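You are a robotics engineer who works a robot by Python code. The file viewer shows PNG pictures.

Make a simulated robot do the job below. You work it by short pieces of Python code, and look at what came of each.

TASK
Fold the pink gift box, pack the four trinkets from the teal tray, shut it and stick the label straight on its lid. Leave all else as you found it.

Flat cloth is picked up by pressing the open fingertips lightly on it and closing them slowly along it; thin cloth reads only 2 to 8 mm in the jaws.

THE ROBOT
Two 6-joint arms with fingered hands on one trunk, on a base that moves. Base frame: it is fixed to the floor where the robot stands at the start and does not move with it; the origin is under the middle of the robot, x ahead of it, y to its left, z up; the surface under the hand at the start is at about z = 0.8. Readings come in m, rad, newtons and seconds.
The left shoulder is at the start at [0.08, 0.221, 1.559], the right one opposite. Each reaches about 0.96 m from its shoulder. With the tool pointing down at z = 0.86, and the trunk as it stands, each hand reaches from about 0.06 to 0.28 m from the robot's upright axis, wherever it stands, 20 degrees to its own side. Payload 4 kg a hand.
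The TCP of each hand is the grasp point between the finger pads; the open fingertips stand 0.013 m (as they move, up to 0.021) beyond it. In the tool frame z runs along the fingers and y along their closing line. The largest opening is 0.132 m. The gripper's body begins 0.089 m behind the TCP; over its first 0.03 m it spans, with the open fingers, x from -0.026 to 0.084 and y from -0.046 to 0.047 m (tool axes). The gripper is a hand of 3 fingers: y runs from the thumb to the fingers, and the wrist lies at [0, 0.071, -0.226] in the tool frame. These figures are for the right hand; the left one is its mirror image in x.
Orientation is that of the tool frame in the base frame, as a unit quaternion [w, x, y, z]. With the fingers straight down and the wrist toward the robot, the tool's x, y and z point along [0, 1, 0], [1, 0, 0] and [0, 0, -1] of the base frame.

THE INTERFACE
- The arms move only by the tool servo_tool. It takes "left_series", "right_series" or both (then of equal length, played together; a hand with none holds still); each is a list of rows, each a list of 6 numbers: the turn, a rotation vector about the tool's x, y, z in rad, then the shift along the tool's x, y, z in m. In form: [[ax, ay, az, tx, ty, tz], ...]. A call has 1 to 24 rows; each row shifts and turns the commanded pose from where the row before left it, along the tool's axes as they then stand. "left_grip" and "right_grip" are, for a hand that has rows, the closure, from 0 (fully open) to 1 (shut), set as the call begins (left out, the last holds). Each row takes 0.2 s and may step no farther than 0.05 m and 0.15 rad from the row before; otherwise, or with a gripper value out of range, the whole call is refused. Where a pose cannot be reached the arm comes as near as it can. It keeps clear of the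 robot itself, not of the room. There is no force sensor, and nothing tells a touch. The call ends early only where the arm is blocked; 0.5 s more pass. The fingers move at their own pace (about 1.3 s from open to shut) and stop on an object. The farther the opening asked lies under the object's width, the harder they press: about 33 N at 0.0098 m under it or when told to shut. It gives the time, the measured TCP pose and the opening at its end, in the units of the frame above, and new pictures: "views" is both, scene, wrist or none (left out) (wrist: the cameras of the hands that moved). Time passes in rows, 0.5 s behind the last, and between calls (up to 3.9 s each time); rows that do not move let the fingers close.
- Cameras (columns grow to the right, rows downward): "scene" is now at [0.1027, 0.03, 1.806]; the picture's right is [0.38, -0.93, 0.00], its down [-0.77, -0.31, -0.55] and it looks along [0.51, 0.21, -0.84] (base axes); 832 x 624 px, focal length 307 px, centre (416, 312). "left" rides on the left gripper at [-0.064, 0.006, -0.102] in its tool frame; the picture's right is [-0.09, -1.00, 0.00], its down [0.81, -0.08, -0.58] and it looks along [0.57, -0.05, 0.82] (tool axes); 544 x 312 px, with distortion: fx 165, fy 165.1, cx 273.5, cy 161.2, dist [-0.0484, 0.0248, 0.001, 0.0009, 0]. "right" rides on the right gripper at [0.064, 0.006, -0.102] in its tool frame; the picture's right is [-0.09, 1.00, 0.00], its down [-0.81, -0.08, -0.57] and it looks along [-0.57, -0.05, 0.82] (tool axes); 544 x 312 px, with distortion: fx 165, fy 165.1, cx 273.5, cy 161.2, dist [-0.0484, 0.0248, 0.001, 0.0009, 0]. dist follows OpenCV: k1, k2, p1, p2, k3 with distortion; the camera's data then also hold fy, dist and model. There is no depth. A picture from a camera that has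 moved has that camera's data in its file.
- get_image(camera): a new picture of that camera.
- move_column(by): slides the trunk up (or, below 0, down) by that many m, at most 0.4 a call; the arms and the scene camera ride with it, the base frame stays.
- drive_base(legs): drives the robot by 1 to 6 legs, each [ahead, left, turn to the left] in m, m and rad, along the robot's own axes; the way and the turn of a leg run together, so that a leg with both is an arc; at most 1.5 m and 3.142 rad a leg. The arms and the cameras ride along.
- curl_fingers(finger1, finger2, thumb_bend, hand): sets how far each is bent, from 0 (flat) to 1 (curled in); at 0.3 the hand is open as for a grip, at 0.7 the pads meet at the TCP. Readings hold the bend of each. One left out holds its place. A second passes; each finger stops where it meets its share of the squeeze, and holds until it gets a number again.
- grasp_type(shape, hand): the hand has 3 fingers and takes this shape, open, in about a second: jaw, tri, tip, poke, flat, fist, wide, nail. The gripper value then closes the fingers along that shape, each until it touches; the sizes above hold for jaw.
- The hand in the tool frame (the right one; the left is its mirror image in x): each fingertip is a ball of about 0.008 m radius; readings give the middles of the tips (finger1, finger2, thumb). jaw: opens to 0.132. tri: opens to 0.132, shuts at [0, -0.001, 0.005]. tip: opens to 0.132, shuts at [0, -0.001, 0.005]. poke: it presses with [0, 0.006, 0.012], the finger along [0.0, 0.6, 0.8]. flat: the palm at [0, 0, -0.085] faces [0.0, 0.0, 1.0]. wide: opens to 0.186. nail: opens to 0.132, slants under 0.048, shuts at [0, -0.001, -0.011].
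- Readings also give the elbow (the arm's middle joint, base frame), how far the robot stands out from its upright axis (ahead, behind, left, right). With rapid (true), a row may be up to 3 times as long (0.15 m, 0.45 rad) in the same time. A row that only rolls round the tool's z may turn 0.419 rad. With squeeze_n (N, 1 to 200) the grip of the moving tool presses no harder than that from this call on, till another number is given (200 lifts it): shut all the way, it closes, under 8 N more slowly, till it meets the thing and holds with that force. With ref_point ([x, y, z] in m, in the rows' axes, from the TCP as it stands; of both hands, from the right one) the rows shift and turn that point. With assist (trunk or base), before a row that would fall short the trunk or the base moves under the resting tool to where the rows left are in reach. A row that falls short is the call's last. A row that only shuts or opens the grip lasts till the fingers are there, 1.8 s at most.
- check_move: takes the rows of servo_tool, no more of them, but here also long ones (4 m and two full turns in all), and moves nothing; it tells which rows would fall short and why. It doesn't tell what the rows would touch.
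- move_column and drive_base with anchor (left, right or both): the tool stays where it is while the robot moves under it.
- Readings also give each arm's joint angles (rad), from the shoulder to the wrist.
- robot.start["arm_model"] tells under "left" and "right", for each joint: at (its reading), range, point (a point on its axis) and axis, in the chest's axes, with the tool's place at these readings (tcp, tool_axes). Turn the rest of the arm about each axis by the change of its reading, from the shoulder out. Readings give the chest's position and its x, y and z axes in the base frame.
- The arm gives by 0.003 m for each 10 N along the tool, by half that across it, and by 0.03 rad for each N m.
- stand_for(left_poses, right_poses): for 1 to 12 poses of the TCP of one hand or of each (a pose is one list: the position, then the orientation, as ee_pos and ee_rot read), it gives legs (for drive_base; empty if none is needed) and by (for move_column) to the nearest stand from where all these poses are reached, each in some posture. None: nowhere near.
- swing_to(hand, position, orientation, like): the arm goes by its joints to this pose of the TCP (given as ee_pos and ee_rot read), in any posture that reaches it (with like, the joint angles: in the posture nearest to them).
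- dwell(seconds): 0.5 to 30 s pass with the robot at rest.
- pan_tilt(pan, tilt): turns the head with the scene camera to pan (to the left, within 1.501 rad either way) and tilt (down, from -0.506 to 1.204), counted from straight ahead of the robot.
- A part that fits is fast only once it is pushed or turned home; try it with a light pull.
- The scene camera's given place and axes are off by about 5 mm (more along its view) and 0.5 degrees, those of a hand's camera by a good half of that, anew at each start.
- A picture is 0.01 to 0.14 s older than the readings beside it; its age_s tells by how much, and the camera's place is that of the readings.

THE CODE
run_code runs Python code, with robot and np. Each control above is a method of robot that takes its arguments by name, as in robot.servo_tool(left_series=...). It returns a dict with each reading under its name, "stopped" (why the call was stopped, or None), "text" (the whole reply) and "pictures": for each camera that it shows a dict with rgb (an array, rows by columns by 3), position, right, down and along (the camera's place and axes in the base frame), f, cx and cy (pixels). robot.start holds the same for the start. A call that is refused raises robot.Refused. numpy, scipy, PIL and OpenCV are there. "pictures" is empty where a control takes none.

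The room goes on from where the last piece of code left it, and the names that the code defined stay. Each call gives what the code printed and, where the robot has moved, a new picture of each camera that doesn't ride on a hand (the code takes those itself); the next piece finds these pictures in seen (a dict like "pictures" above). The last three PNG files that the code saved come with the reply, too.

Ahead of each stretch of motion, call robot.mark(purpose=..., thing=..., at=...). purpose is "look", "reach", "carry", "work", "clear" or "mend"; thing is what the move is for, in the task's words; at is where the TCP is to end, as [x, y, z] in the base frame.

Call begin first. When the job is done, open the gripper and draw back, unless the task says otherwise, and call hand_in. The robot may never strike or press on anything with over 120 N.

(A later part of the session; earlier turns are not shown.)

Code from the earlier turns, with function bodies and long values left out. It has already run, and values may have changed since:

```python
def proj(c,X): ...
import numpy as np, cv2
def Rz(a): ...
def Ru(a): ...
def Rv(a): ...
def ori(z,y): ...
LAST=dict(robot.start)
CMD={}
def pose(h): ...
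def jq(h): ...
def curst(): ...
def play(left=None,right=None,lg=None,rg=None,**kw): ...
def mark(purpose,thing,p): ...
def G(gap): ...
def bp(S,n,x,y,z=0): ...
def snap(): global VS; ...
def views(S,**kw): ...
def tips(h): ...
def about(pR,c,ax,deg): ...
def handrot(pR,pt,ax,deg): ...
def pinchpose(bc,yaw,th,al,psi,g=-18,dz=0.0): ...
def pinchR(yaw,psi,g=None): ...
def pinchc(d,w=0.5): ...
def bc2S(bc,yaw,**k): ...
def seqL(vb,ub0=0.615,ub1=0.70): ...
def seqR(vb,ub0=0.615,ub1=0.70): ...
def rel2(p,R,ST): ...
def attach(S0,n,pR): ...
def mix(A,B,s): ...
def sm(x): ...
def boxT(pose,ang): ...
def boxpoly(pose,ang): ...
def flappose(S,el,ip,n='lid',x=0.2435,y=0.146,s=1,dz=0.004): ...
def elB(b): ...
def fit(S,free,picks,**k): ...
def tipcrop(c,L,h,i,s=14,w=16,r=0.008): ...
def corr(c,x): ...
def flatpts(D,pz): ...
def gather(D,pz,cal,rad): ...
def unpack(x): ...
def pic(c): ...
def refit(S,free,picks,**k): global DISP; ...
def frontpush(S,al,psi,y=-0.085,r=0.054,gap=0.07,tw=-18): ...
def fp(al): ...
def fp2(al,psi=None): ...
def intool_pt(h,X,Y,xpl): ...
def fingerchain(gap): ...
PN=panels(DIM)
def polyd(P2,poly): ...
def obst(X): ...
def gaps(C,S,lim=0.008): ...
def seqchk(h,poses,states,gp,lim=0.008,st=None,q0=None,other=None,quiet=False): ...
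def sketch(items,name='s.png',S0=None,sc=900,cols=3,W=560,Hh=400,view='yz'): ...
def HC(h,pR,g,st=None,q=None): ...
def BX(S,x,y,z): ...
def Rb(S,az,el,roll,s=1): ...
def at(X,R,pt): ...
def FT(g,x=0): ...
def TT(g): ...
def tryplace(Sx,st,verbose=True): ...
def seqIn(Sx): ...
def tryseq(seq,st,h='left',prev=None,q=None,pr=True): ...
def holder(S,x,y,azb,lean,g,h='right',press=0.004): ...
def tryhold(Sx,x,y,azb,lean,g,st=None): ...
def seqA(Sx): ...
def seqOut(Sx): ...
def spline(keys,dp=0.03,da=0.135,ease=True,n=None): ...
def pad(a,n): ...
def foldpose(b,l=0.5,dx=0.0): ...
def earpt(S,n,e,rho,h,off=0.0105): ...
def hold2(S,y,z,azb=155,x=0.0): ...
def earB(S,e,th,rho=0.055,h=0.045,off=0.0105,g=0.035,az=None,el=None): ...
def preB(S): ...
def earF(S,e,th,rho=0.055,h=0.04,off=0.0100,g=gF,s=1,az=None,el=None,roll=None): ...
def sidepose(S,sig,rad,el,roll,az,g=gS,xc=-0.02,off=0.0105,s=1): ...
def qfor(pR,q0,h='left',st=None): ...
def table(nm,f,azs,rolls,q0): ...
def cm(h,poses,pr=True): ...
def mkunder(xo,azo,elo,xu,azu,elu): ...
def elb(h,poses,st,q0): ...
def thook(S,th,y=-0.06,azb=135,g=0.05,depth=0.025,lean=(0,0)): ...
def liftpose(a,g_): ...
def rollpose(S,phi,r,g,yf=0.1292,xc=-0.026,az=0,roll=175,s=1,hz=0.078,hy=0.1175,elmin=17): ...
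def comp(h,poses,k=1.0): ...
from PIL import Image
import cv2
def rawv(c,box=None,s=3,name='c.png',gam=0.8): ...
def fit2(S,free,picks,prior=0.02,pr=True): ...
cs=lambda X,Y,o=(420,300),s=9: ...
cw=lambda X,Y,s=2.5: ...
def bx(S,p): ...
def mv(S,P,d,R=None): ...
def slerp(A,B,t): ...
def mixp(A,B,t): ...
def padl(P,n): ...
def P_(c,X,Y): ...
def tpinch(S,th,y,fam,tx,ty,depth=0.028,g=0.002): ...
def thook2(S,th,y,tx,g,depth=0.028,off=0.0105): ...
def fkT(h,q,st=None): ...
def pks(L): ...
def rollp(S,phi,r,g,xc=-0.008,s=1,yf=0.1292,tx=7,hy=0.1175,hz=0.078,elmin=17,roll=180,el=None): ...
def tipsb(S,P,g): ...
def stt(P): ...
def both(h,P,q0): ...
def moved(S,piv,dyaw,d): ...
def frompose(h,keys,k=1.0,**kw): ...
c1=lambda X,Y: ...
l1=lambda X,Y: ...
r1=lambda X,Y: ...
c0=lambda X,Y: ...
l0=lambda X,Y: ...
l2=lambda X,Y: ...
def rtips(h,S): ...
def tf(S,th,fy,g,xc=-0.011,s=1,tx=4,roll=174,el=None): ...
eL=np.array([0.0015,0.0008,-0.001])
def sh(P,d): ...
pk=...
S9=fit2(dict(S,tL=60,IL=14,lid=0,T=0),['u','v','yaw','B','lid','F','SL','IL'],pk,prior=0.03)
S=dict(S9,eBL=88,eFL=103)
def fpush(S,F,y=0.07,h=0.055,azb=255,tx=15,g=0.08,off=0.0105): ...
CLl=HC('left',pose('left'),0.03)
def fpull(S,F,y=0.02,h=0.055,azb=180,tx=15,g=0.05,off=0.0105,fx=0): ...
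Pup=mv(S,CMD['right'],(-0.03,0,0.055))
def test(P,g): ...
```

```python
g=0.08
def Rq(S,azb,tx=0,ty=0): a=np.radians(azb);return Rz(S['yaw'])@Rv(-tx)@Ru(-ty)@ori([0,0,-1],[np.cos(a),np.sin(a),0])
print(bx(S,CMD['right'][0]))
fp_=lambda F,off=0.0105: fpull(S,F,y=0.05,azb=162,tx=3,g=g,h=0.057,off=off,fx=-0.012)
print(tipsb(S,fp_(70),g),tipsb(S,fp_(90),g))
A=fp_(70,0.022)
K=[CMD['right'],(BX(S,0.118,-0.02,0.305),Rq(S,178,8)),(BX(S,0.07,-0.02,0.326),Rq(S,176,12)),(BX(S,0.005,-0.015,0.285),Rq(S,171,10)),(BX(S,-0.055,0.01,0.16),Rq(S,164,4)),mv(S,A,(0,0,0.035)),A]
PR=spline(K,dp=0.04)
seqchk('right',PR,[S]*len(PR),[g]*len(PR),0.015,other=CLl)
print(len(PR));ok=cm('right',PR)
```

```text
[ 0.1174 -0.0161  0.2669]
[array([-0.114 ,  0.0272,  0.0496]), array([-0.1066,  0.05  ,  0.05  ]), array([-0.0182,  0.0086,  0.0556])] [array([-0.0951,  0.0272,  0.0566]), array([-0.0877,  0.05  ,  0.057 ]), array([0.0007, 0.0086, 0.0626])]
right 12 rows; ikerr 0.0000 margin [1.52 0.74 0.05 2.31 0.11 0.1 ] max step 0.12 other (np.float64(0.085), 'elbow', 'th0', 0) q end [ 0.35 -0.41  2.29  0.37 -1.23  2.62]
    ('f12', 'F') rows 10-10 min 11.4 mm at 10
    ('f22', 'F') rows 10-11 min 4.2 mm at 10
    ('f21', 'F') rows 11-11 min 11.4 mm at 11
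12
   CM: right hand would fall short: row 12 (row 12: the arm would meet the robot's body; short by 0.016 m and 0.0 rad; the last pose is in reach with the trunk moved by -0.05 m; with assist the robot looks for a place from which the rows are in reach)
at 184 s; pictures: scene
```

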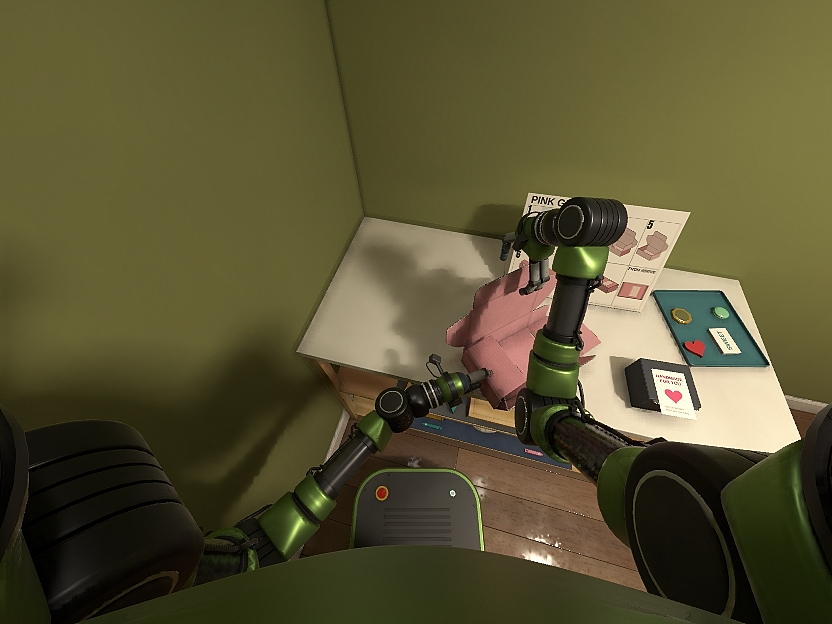

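```python
fp_=lambda F,off=0.0105: fpull(S,F,y=0.043,azb=168,tx=-1,g=g,h=0.057,off=off,fx=-0.012)
print(tipsb(S,fp_(70),g),tipsb(S,fp_(90),g))
A=fp_(70,0.020)
K=[CMD['right'],(BX(S,0.118,-0.025,0.305),Rq(S,178,8)),(BX(S,0.07,-0.032,0.326),Rq(S,177,11)),(BX(S,0.008,-0.03,0.28),Rq(S,174,8)),(BX(S,-0.052,0.0,0.16),Rq(S,170,1)),mv(S,A,(0,0,0.035)),A]
PR=spline(K,dp=0.04)
seqchk('right',PR,[S]*len(PR),[g]*len(PR),0.015,other=CLl)
Pl=mv(S,CMD['left'],(0,0,0.003));PL=[mixp(CMD['left'],Pl,min(1,max(0,(i-5)/4))) for i in range(len(PR))]
if cm('right',PR+[fp_(F) for F in (70,80,90)]):
    mark('reach','pink gift box: front wall',A[0])
    r=play(left=PL,right=PR)
    print(LAST['left_fingertips'],LAST['left_bend'],rtips('left',S),rtips('right',S))
    snap();views(S)
```

```text
[array([-0.1116,  0.0195,  0.0501]), array([-0.1066,  0.043 ,  0.05  ]), array([-0.0142,  0.0111,  0.0494])] [array([-0.0927,  0.0195,  0.0571]), array([-0.0877,  0.043 ,  0.057 ]), array([0.0047, 0.0111, 0.0564])]
right 12 rows; ikerr 0.0000 margin [1.51 0.8  0.12 2.29 0.09 0.13] max step 0.12 other (np.float64(0.083), 'th0', 'th2', 11) q end [ 0.32 -0.35  2.25  0.37 -1.33  2.57]
    ('f12', 'F') rows 10-11 min 6.9 mm at 10
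    ('f22', 'F') rows 10-11 min 2.2 mm at 10
    ('f11', 'F') rows 11-11 min 13.1 mm at 11
    ('f21', 'F') rows 11-11 min 8.1 mm at 11
   CM: every row is in reach
left p [0.5725 0.3647 0.8766] err mm [-1.9 -1.5  7.4] deg [-0.6 -0.7 -0. ] gap 0.0276 q [-0.72 -0.3   1.83  1.82 -0.48  1.18]
right p [0.597  0.2448 0.8536] err mm [-0.2  0.4 -0.3] deg [-0.3  0.2  0.1] gap 0.0789 q [ 0.32 -0.35  2.26  0.37 -1.33  2.56]
[[-0.0121, 0.0166, 0.0032], [0.0121, 0.0171, 0.0042], [-0.0001, -0.0247, 0.0078]] [0.65, 0.65, 0.65] [array([0.0046, 0.1337, 0.0602]), array([-0.0191,  0.1352,  0.0556]), array([-0.0142,  0.1075,  0.089 ])] [array([-0.1198,  0.0196,  0.0462]), array([-0.1153,  0.0437,  0.0466]), array([-0.0232,  0.0118,  0.0449])]
at 187 s; pictures: scene, a.png, b.png
```

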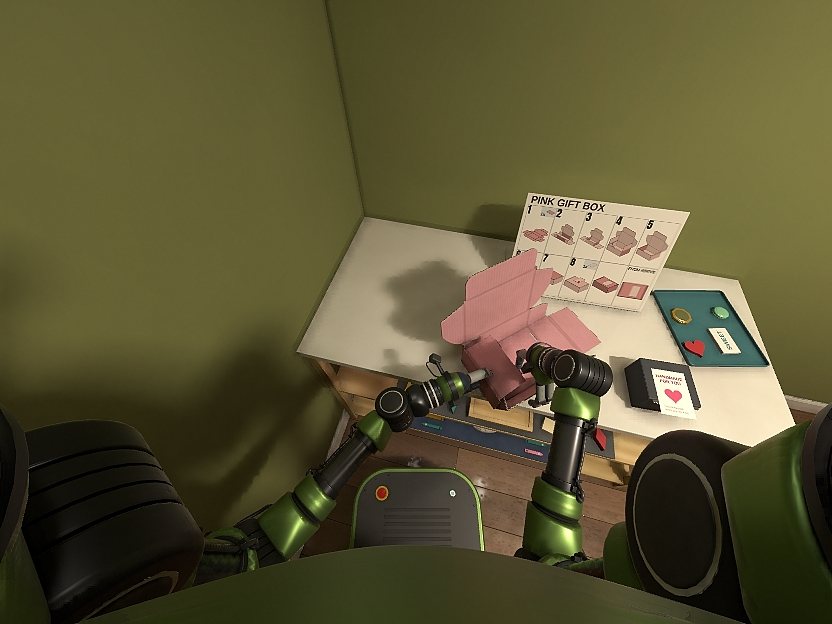

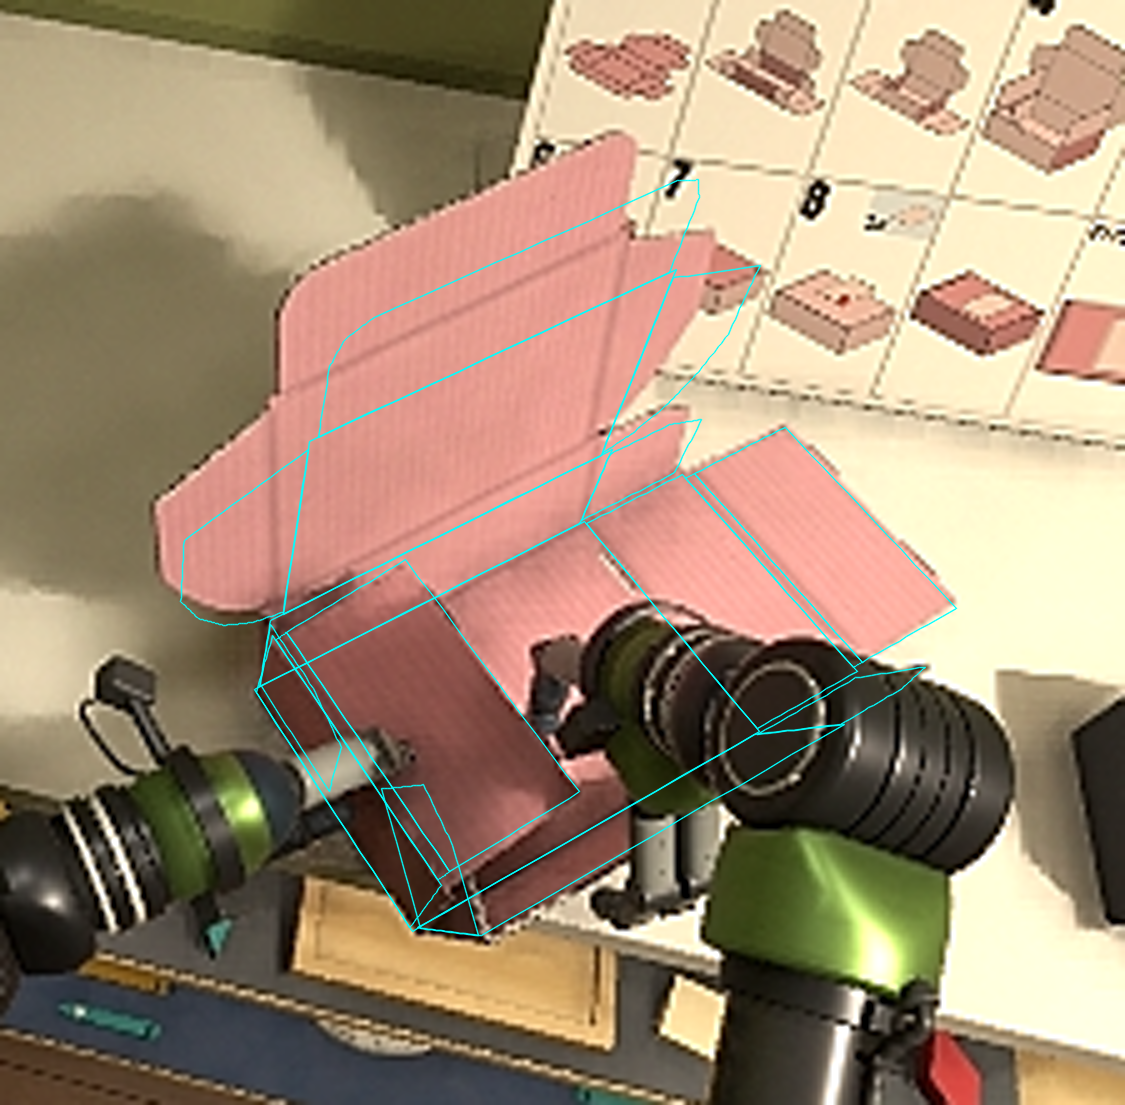

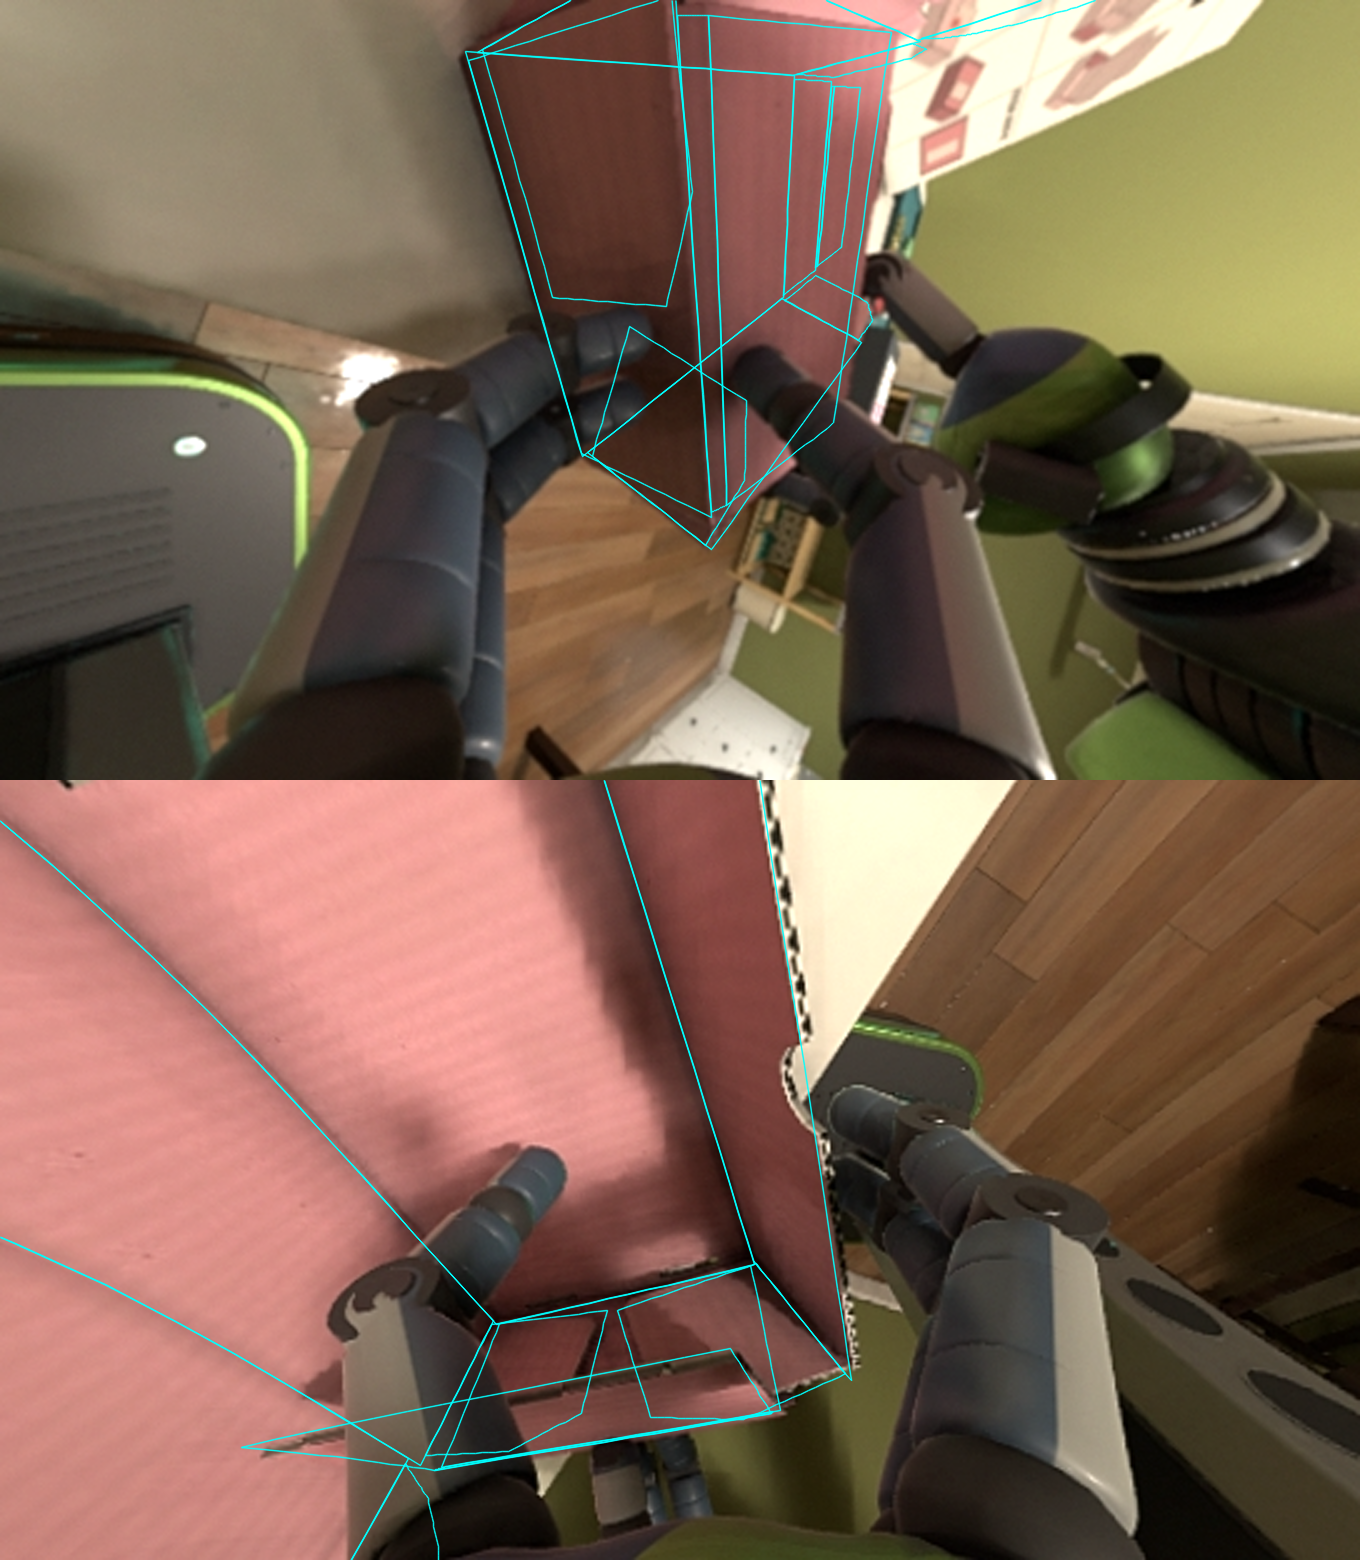

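```python
PR=[fp_(F) for F in (69,74,79,84,88,90.5,90.5)]
PL=[mv(S,CMD['left'],(0,0,-d)) for d in (0.001,0.002,0.003,0.004,0.0055,0.007,0.007)]
if cm('right',PR):
    mark('work','pink gift box: stand the front wall upright',PR[-1][0])
    r=play(left=PL,right=PR)
    print(LAST['left_fingertips'],LAST['left_bend'],rtips('left',S),rtips('right',S))
    snap();views(dict(S,F=90,tL=80,IL=20,eFL=90))
```

```text
CM: every row is in reach
left p [0.5723 0.3666 0.8724] err mm [-2.1  0.4 10.2] deg [-0.8 -1.   0.3] gap 0.0304 q [-0.72 -0.3   1.81  1.87 -0.49  1.13]
right p [0.619  0.2643 0.8647] err mm [0.5 1.1 0.4] deg [-0.3  0.2  0.1] gap 0.0794 q [ 0.24 -0.29  2.24  0.32 -1.35  2.65]
[[-0.0121, 0.0166, 0.0032], [0.0121, 0.0171, 0.0042], [0.0004, -0.0277, 0.0083]] [0.65, 0.65, 0.64] [array([0.0058, 0.1353, 0.056 ]), array([-0.018 ,  0.1366,  0.0514]), array([-0.014 ,  0.1071,  0.087 ])] [array([-0.0905,  0.0197,  0.0573]), array([-0.086 ,  0.0432,  0.058 ]), array([0.0062, 0.0119, 0.056 ])]
at 189 s; pictures: scene, a.png, b.png
```

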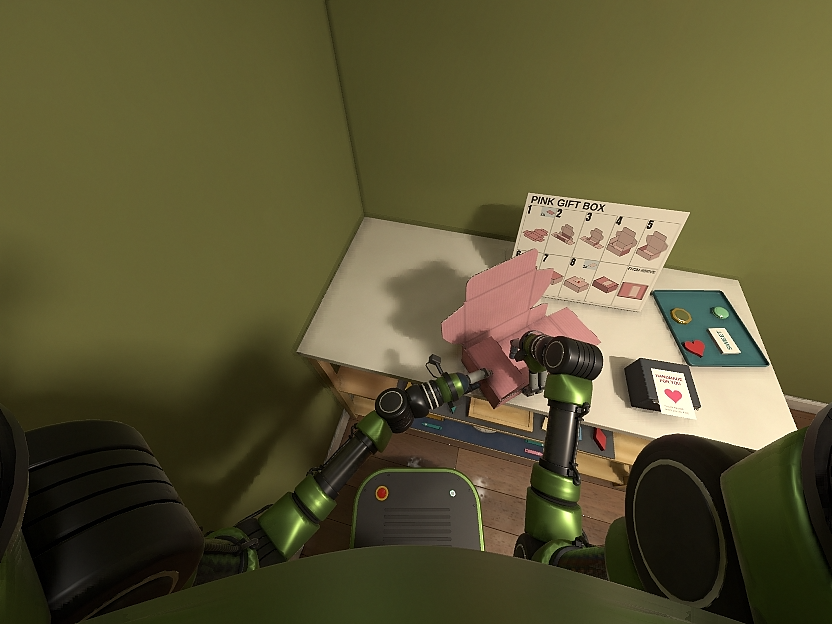

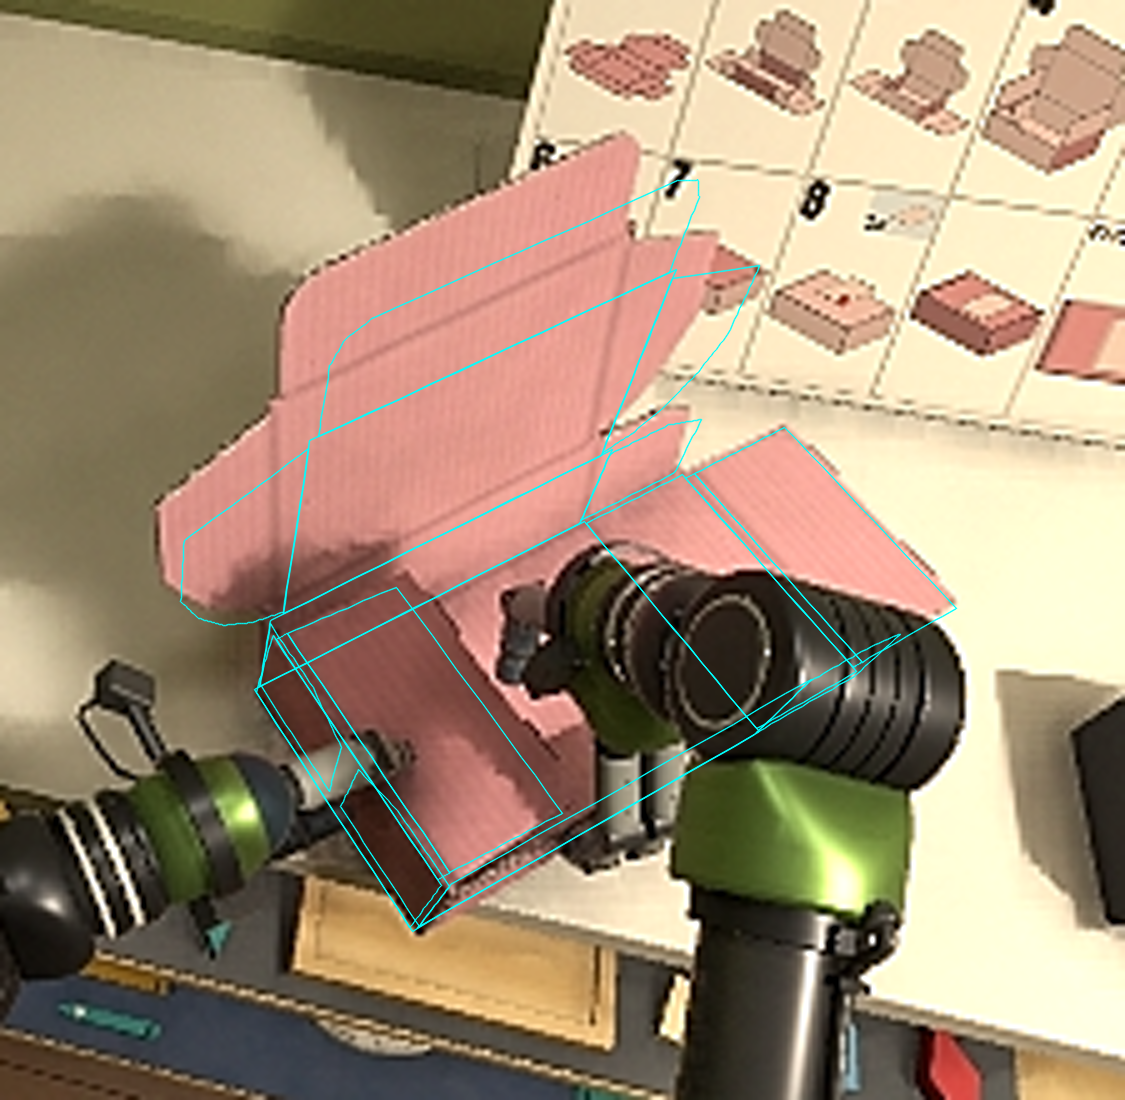

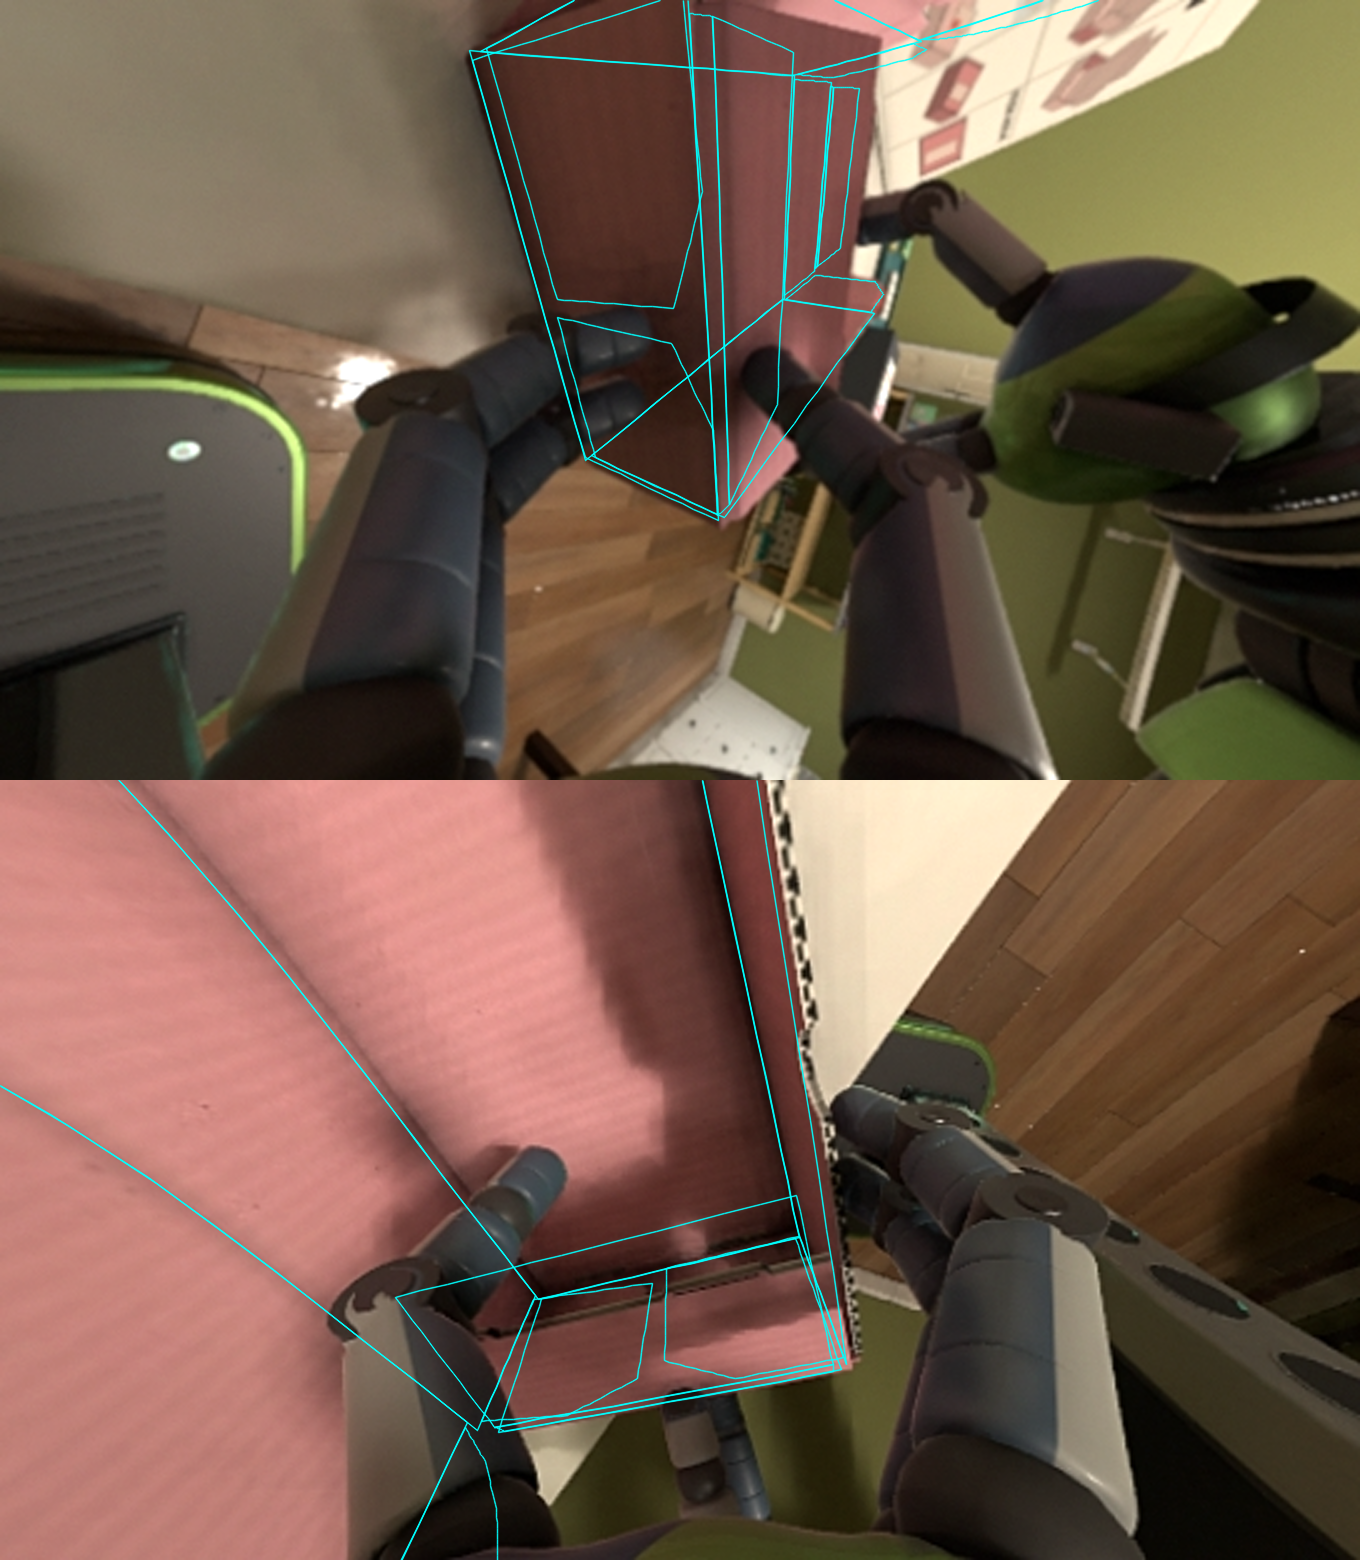

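```python
pk=pks([('scene','IR',(-0.0722,-0.2747),956,607),('scene','IR',(0.0722,-0.2747),787,425),('scene','base',(0.0772,-0.1187),586,520),('scene','base',(-0.0772,0.1207,-0.002),416,935),
('scene','T',('e',(0.3724,-0.08),(0.3724,0.08)),450,205),('scene','dL',(0.2717,0.1736),157,513),('scene','dR',(0.2717,-0.1736),719,234),('scene','B',('e',(0.1522,-0.1),(0.1522,0.1)),500,489),('scene','lid',(0.3027,0.1073),272,403),('scene','IL',(0.0722,0.2747),412,571),
('right','F',('e',(-0.1527,-0.1,-0.001),(-0.1527,0.1,-0.001)),789,880),('right','F',(-0.1527,0.1151,-0.001),857,1358),('right','IL',('e',(-0.0722,0.2747,-0.001),(0.0722,0.2747,-0.001)),640,1296),('right','base',('e',(0.0772,-0.1),(0.0772,0.1)),300,1000),
('left','base',(0.0752,0.1207,-0.002),468,57),('left','IL',(0.0722,0.2747,-0.002),882,39),('left','SL',(-0.0752,0.1937,-0.002),718,522)])
S9=fit2(dict(S,tL=60,IL=25,F=88,B=77),['u','v','yaw','B','lid','F','SL','IL'],pk,prior=0.03)
S=dict(S9,eBL=100,eFL=90);print(rtips('left',S))
CLl=HC('left',pose('left'),0.03)
edge=bx(S,bp(S,'T',0.3724,-0.02,0));print(edge)
def thook3(S,th,y=-0.02,tx=7,g=0.08,depth=0.028,off=0.0105): return at(bp(dict(S,B=th),'T',0.3724-depth,y,-off),Rq(S,178,tx),TT(g))
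H0=thook3(S,S['B'],off=0.013);print(bx(S,H0[0]))
K=[CMD['right'],mv(S,CMD['right'],(-0.009,0,0.012)),mv(S,CMD['right'],(-0.010,-0.005,0.05)),(BX(S,-0.02,-0.015,0.19),Rq(S,172,3)),(BX(S,0.045,-0.025,0.29),Rq(S,176,9)),(BX(S,0.09,-0.022,0.315),Rq(S,178,9)),mv(S,H0,(0.015,0,0.03)),mv(S,H0,(0.006,0,0.004)),H0]
PR=spline(K,dp=0.04)
seqchk('right',PR,[S]*len(PR),[0.08]*len(PR),0.015,other=CLl)
print(len(PR));ok=cm('right',PR+[thook3(S,89,tx=10)])
```

```text
{'u': 0.666, 'v': 0.2743, 'yaw': 41.6653, 'B': 79.5905, 'lid': -3.7834, 'F': 87.9886, 'SL': 89.8805, 'IL': 21.7877} res [-0.  -0.7 -0.7 -0.3 -0.3 -0.3 -0.9 -0.6  0.2  0.4 -1.9  1.   0.2  0.3  0.7 -0.7 -1.1 -1.5  0.2 -0.3  0.2  0.1  1.7 -0.8  2.1 -0.6 -1.6  0.1 -0.8]
[array([0.0062, 0.137 , 0.056 ]), array([-0.0175,  0.1385,  0.0514]), array([-0.0137,  0.1089,  0.087 ])]
[ 0.1447 -0.02    0.2872]
[ 0.1014 -0.0183  0.2549]
right 11 rows; ikerr 0.0000 margin [1.53 0.87 0.19 2.33 0.12 0.16] max step 0.13 other (np.float64(0.087), 'th2', 'th2', 0) q end [ 0.15  0.3   2.18  0.44 -1.75  2.78]
    ('f12', 'F') rows 0-0 min 11.6 mm at 0
    ('f22', 'F') rows 0-0 min 6.5 mm at 0
    ('th2', 'T') rows 8-10 min 1.2 mm at 10
    ('th1', 'T') rows 9-10 min -2.6 mm at 10
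    ('th0', 'T') rows 10-10 min 13.8 mm at 10
11
   CM: every row is in reach
at 189 s; pictures: scene
```

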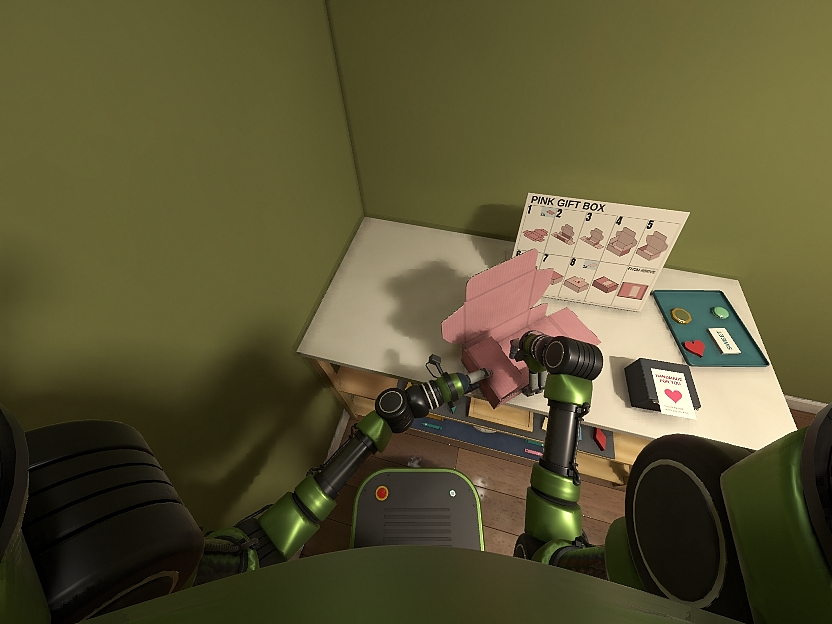

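```python
def ov(c,S,box,s,names,name='c.png',gam=0.5,col=(0,255,255)):
    im=VS[c]['rgb'][box[1]:box[3],box[0]:box[2]];im=(255*(im/255.0)**gam).astype(np.uint8)
    im=cv2.resize(im,None,fx=s,fy=s,interpolation=cv2.INTER_CUBIC)
    for it in names:
        n,SS,cl=(it,S,col) if isinstance(it,str) else it
        poly=PN[n][3];pts=[]
        for a,b in zip(poly,poly[1:]+poly[:1]):
            A,B=bp(SS,n,*a),bp(SS,n,*b);pts+=list(A+(B-A)*np.linspace(0,1,12)[:,None])
        Q=(proj(VS[c],np.array(pts))-np.array(box[:2])+0.5)*s-0.5
        cv2.polylines(im,[np.round(Q).astype(np.int32)],True,cl,1,cv2.LINE_AA)
    Image.fromarray(im).save(name)
rawv('right',(170,160,350,270),7,'c.png',0.45)
ov('right',S,(170,160,350,270),7,[('eBL',dict(S,eBL=90),(0,255,255)),('eBL',dict(S,eBL=105),(255,255,0)),('eFL',S,(0,255,0))],'d.png',0.45)
rawv('scene',(455,335,530,415),14,'e.png',0.6)
```

```text
at 189 s; pictures: c.png, d.png, e.png
```

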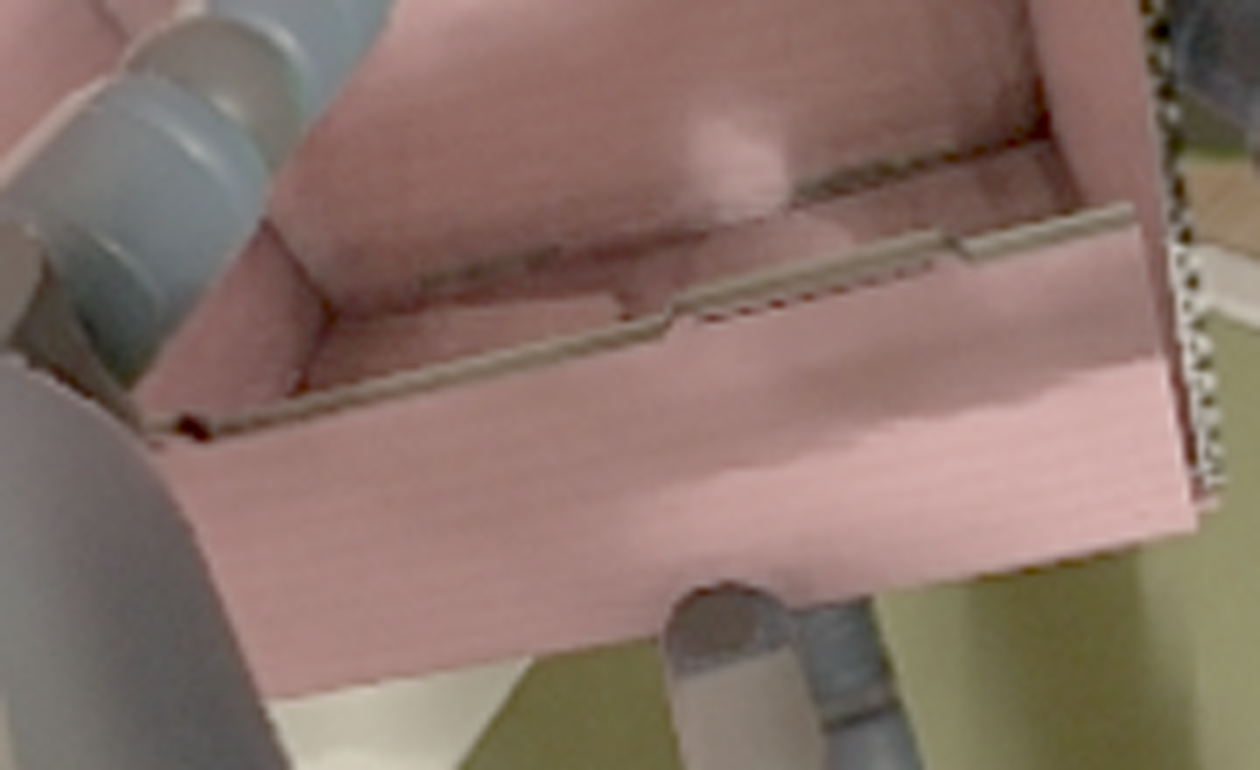

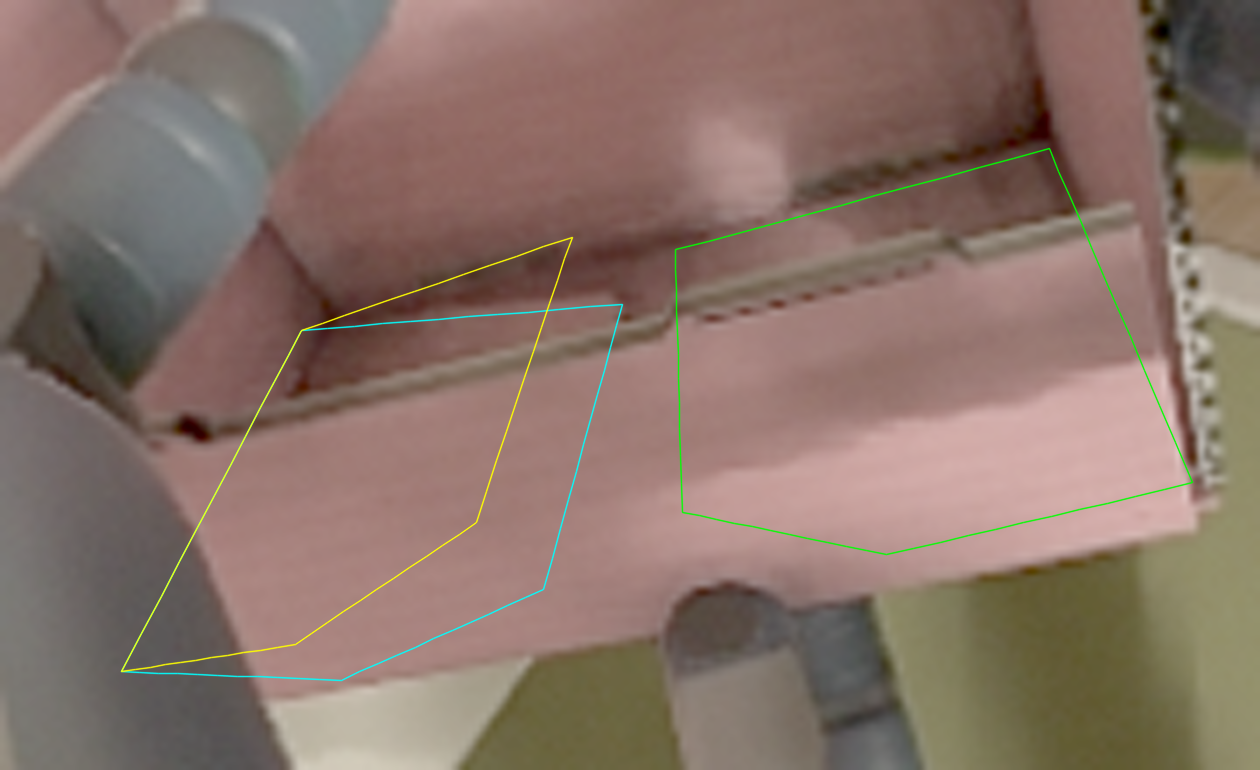

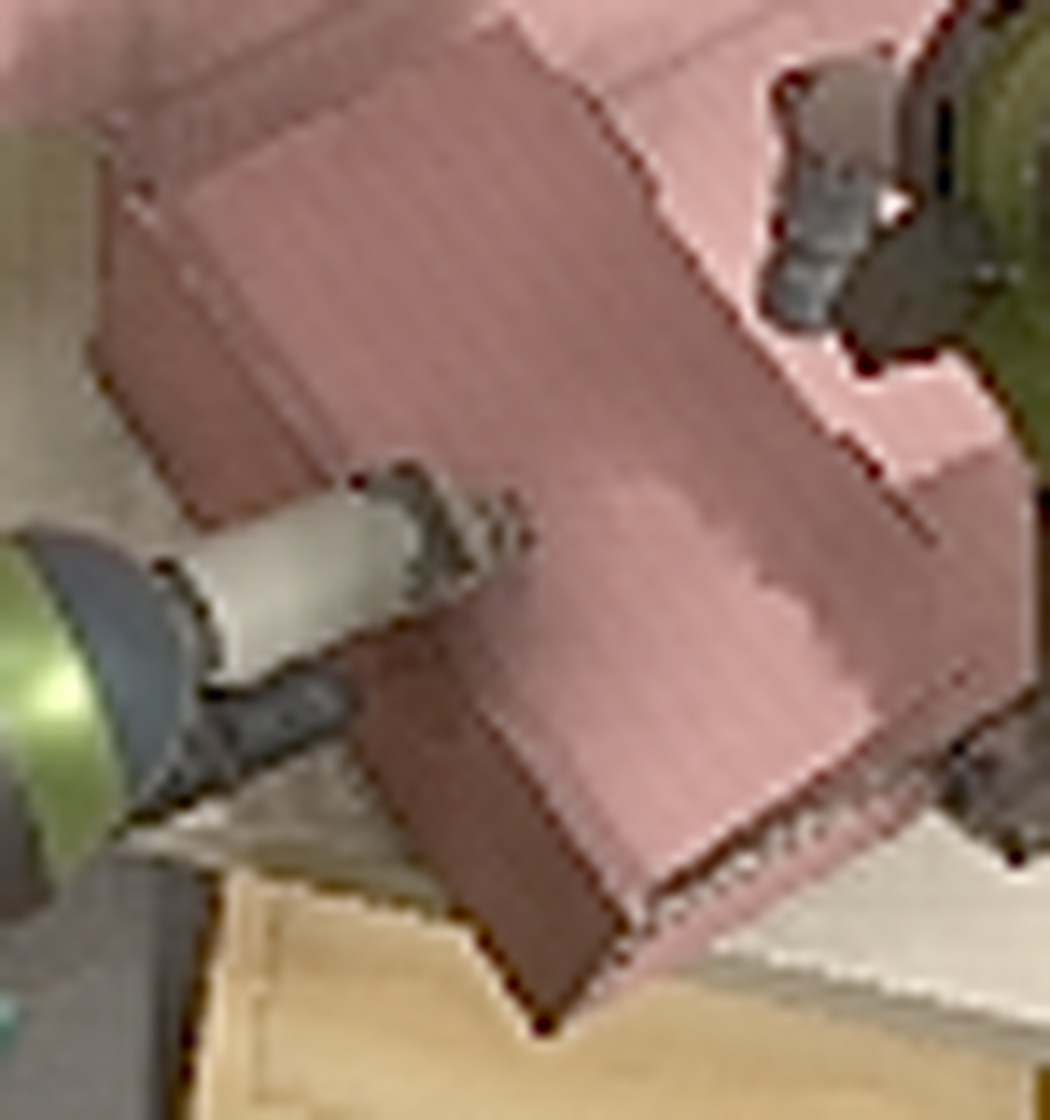

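```python
g=0.035
K=[tf(S,th,fy,g,xc=-0.013,tx=t,roll=ro) for th,fy,t,ro in (((0.1045,0.0815),0.1345,0,169.5),((0.1005,0.082),0.132,0,169.5),((0.0965,0.0815),0.131,1,170),((0.092,0.0785),0.1305,2,171),((0.089,0.072),0.130,3,172))]
print(tipsb(S,CMD['left'],g))
P0=spline([CMD['left']]+K,dp=0.005,da=0.045)
for k in P0: print(tipsb(S,k,g))
PL=[sh(k,eL*min(1,(i+1)/3)) for i,k in enumerate(P0)]
CRr=HC('right',pose('right'),0.08)
seqchk('left',P0,[S]*len(P0),[g]*len(P0),0.006,other=CRr)
ok=cm('left',PL)
```

```text
[array([-0.0147,  0.1415,  0.0342]), array([0.009 , 0.1393, 0.0378]), array([-0.0119,  0.111 ,  0.078 ])]
[array([-0.015 ,  0.139 ,  0.0354]), array([0.0086, 0.1366, 0.039 ]), array([-0.0124,  0.1088,  0.0794])]
[array([-0.0153,  0.1347,  0.0372]), array([0.0083, 0.1322, 0.0408]), array([-0.013 ,  0.1049,  0.0814])]
[array([-0.0153,  0.132 ,  0.0389]), array([0.0083, 0.1294, 0.0424]), array([-0.013 ,  0.1006,  0.082 ])]
[array([-0.0155,  0.1314,  0.0401]), array([0.0081, 0.1288, 0.0436]), array([-0.013 ,  0.0982,  0.0819])]
[array([-0.0158,  0.131 ,  0.041 ]), array([0.0078, 0.1286, 0.0444]), array([-0.013 ,  0.0963,  0.0814])]
[array([-0.0161,  0.1308,  0.0414]), array([0.0075, 0.1285, 0.0447]), array([-0.013 ,  0.0946,  0.0805])]
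[array([-0.0164,  0.1307,  0.0418]), array([0.0072, 0.1285, 0.045 ]), array([-0.013 ,  0.093 ,  0.0793])]
[array([-0.0169,  0.1306,  0.0417]), array([0.0068, 0.1284, 0.0448]), array([-0.013 ,  0.0914,  0.0777])]
[array([-0.0173,  0.1303,  0.0397]), array([0.0064, 0.1283, 0.0428]), array([-0.013 ,  0.0898,  0.0742])]
[array([-0.0176,  0.1302,  0.0383]), array([0.0061, 0.1283, 0.0414]), array([-0.013,  0.089,  0.072])]
left 10 rows; ikerr 0.0000 margin [1.07 0.88 0.7  1.01 1.49 0.79] max step 0.16 other (np.float64(0.056), 'th0', 'body', 9) q end [-0.8  -0.19  1.87  0.79 -0.47  2.21]
    ('th2', 'SL') rows 0-0 min 2.7 mm at 0
    ('th2', 'tL') rows 0-2 min -4.2 mm at 0
    ('th2', 'IL') rows 0-9 min -8.0 mm at 1
    ('f12', 'SL') rows 1-9 min -1.5 mm at 9
    ('f22', 'SL') rows 1-9 min 0.4 mm at 9
    ('f22', 'eFL') rows 2-9 min 4.1 mm at 9
    ('th1', 'IL') rows 8-9 min 2.5 mm at 9
   CM: every row is in reach
at 189 s; pictures: scene
```

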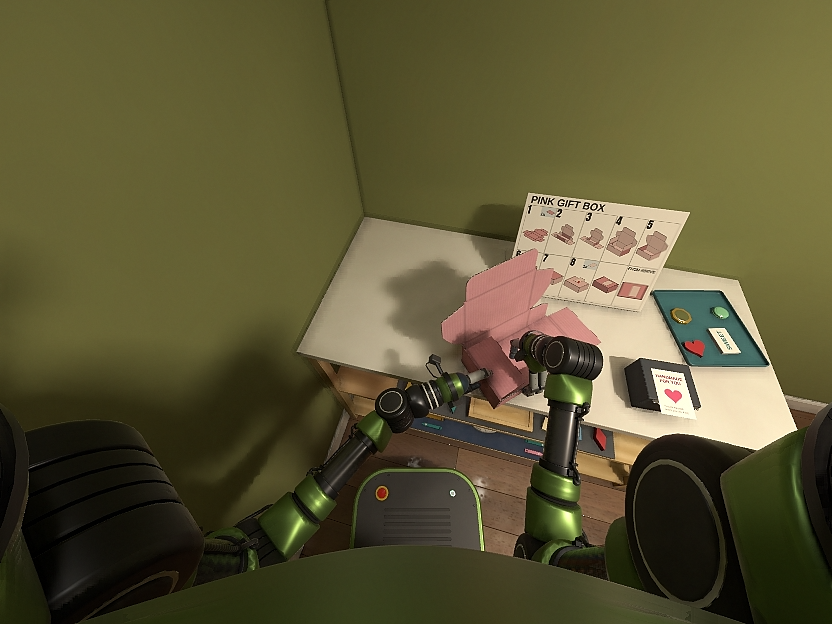

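```python
mark('work','pink gift box: roll the left inner wall over',PL[-1][0])
r=play(left=PL,lg=G(g),squeeze_n=10)
print(LAST['left_shape'],LAST['left_fingertips'],LAST['left_bend'],rtips('left',S))
snap();views(dict(S,tL=68,IL=55,eBL=90))
```

```text
left p [0.581  0.3536 0.8722] err mm [-4.8  1.  11. ] deg [-1.2 -1.4  0.2] gap 0.0359 q [-0.81 -0.21  1.91  0.79 -0.45  2.2 ]
right p [0.6174 0.2639 0.8657] err mm [-1.1  0.7  1.4] deg [-0.3  0.2  0.1] gap 0.0794 q [ 0.24 -0.29  2.24  0.32 -1.35  2.65]
jaw [[-0.0122, 0.0251, 0.0055], [0.0123, 0.0246, 0.0047], [0.0001, -0.0259, 0.004]] [0.6, 0.6, 0.59] [array([0.005 , 0.1306, 0.0508]), array([-0.0193,  0.1325,  0.0485]), array([-0.0143,  0.0934,  0.0824])]
at 192 s; pictures: scene, a.png, b.png
```

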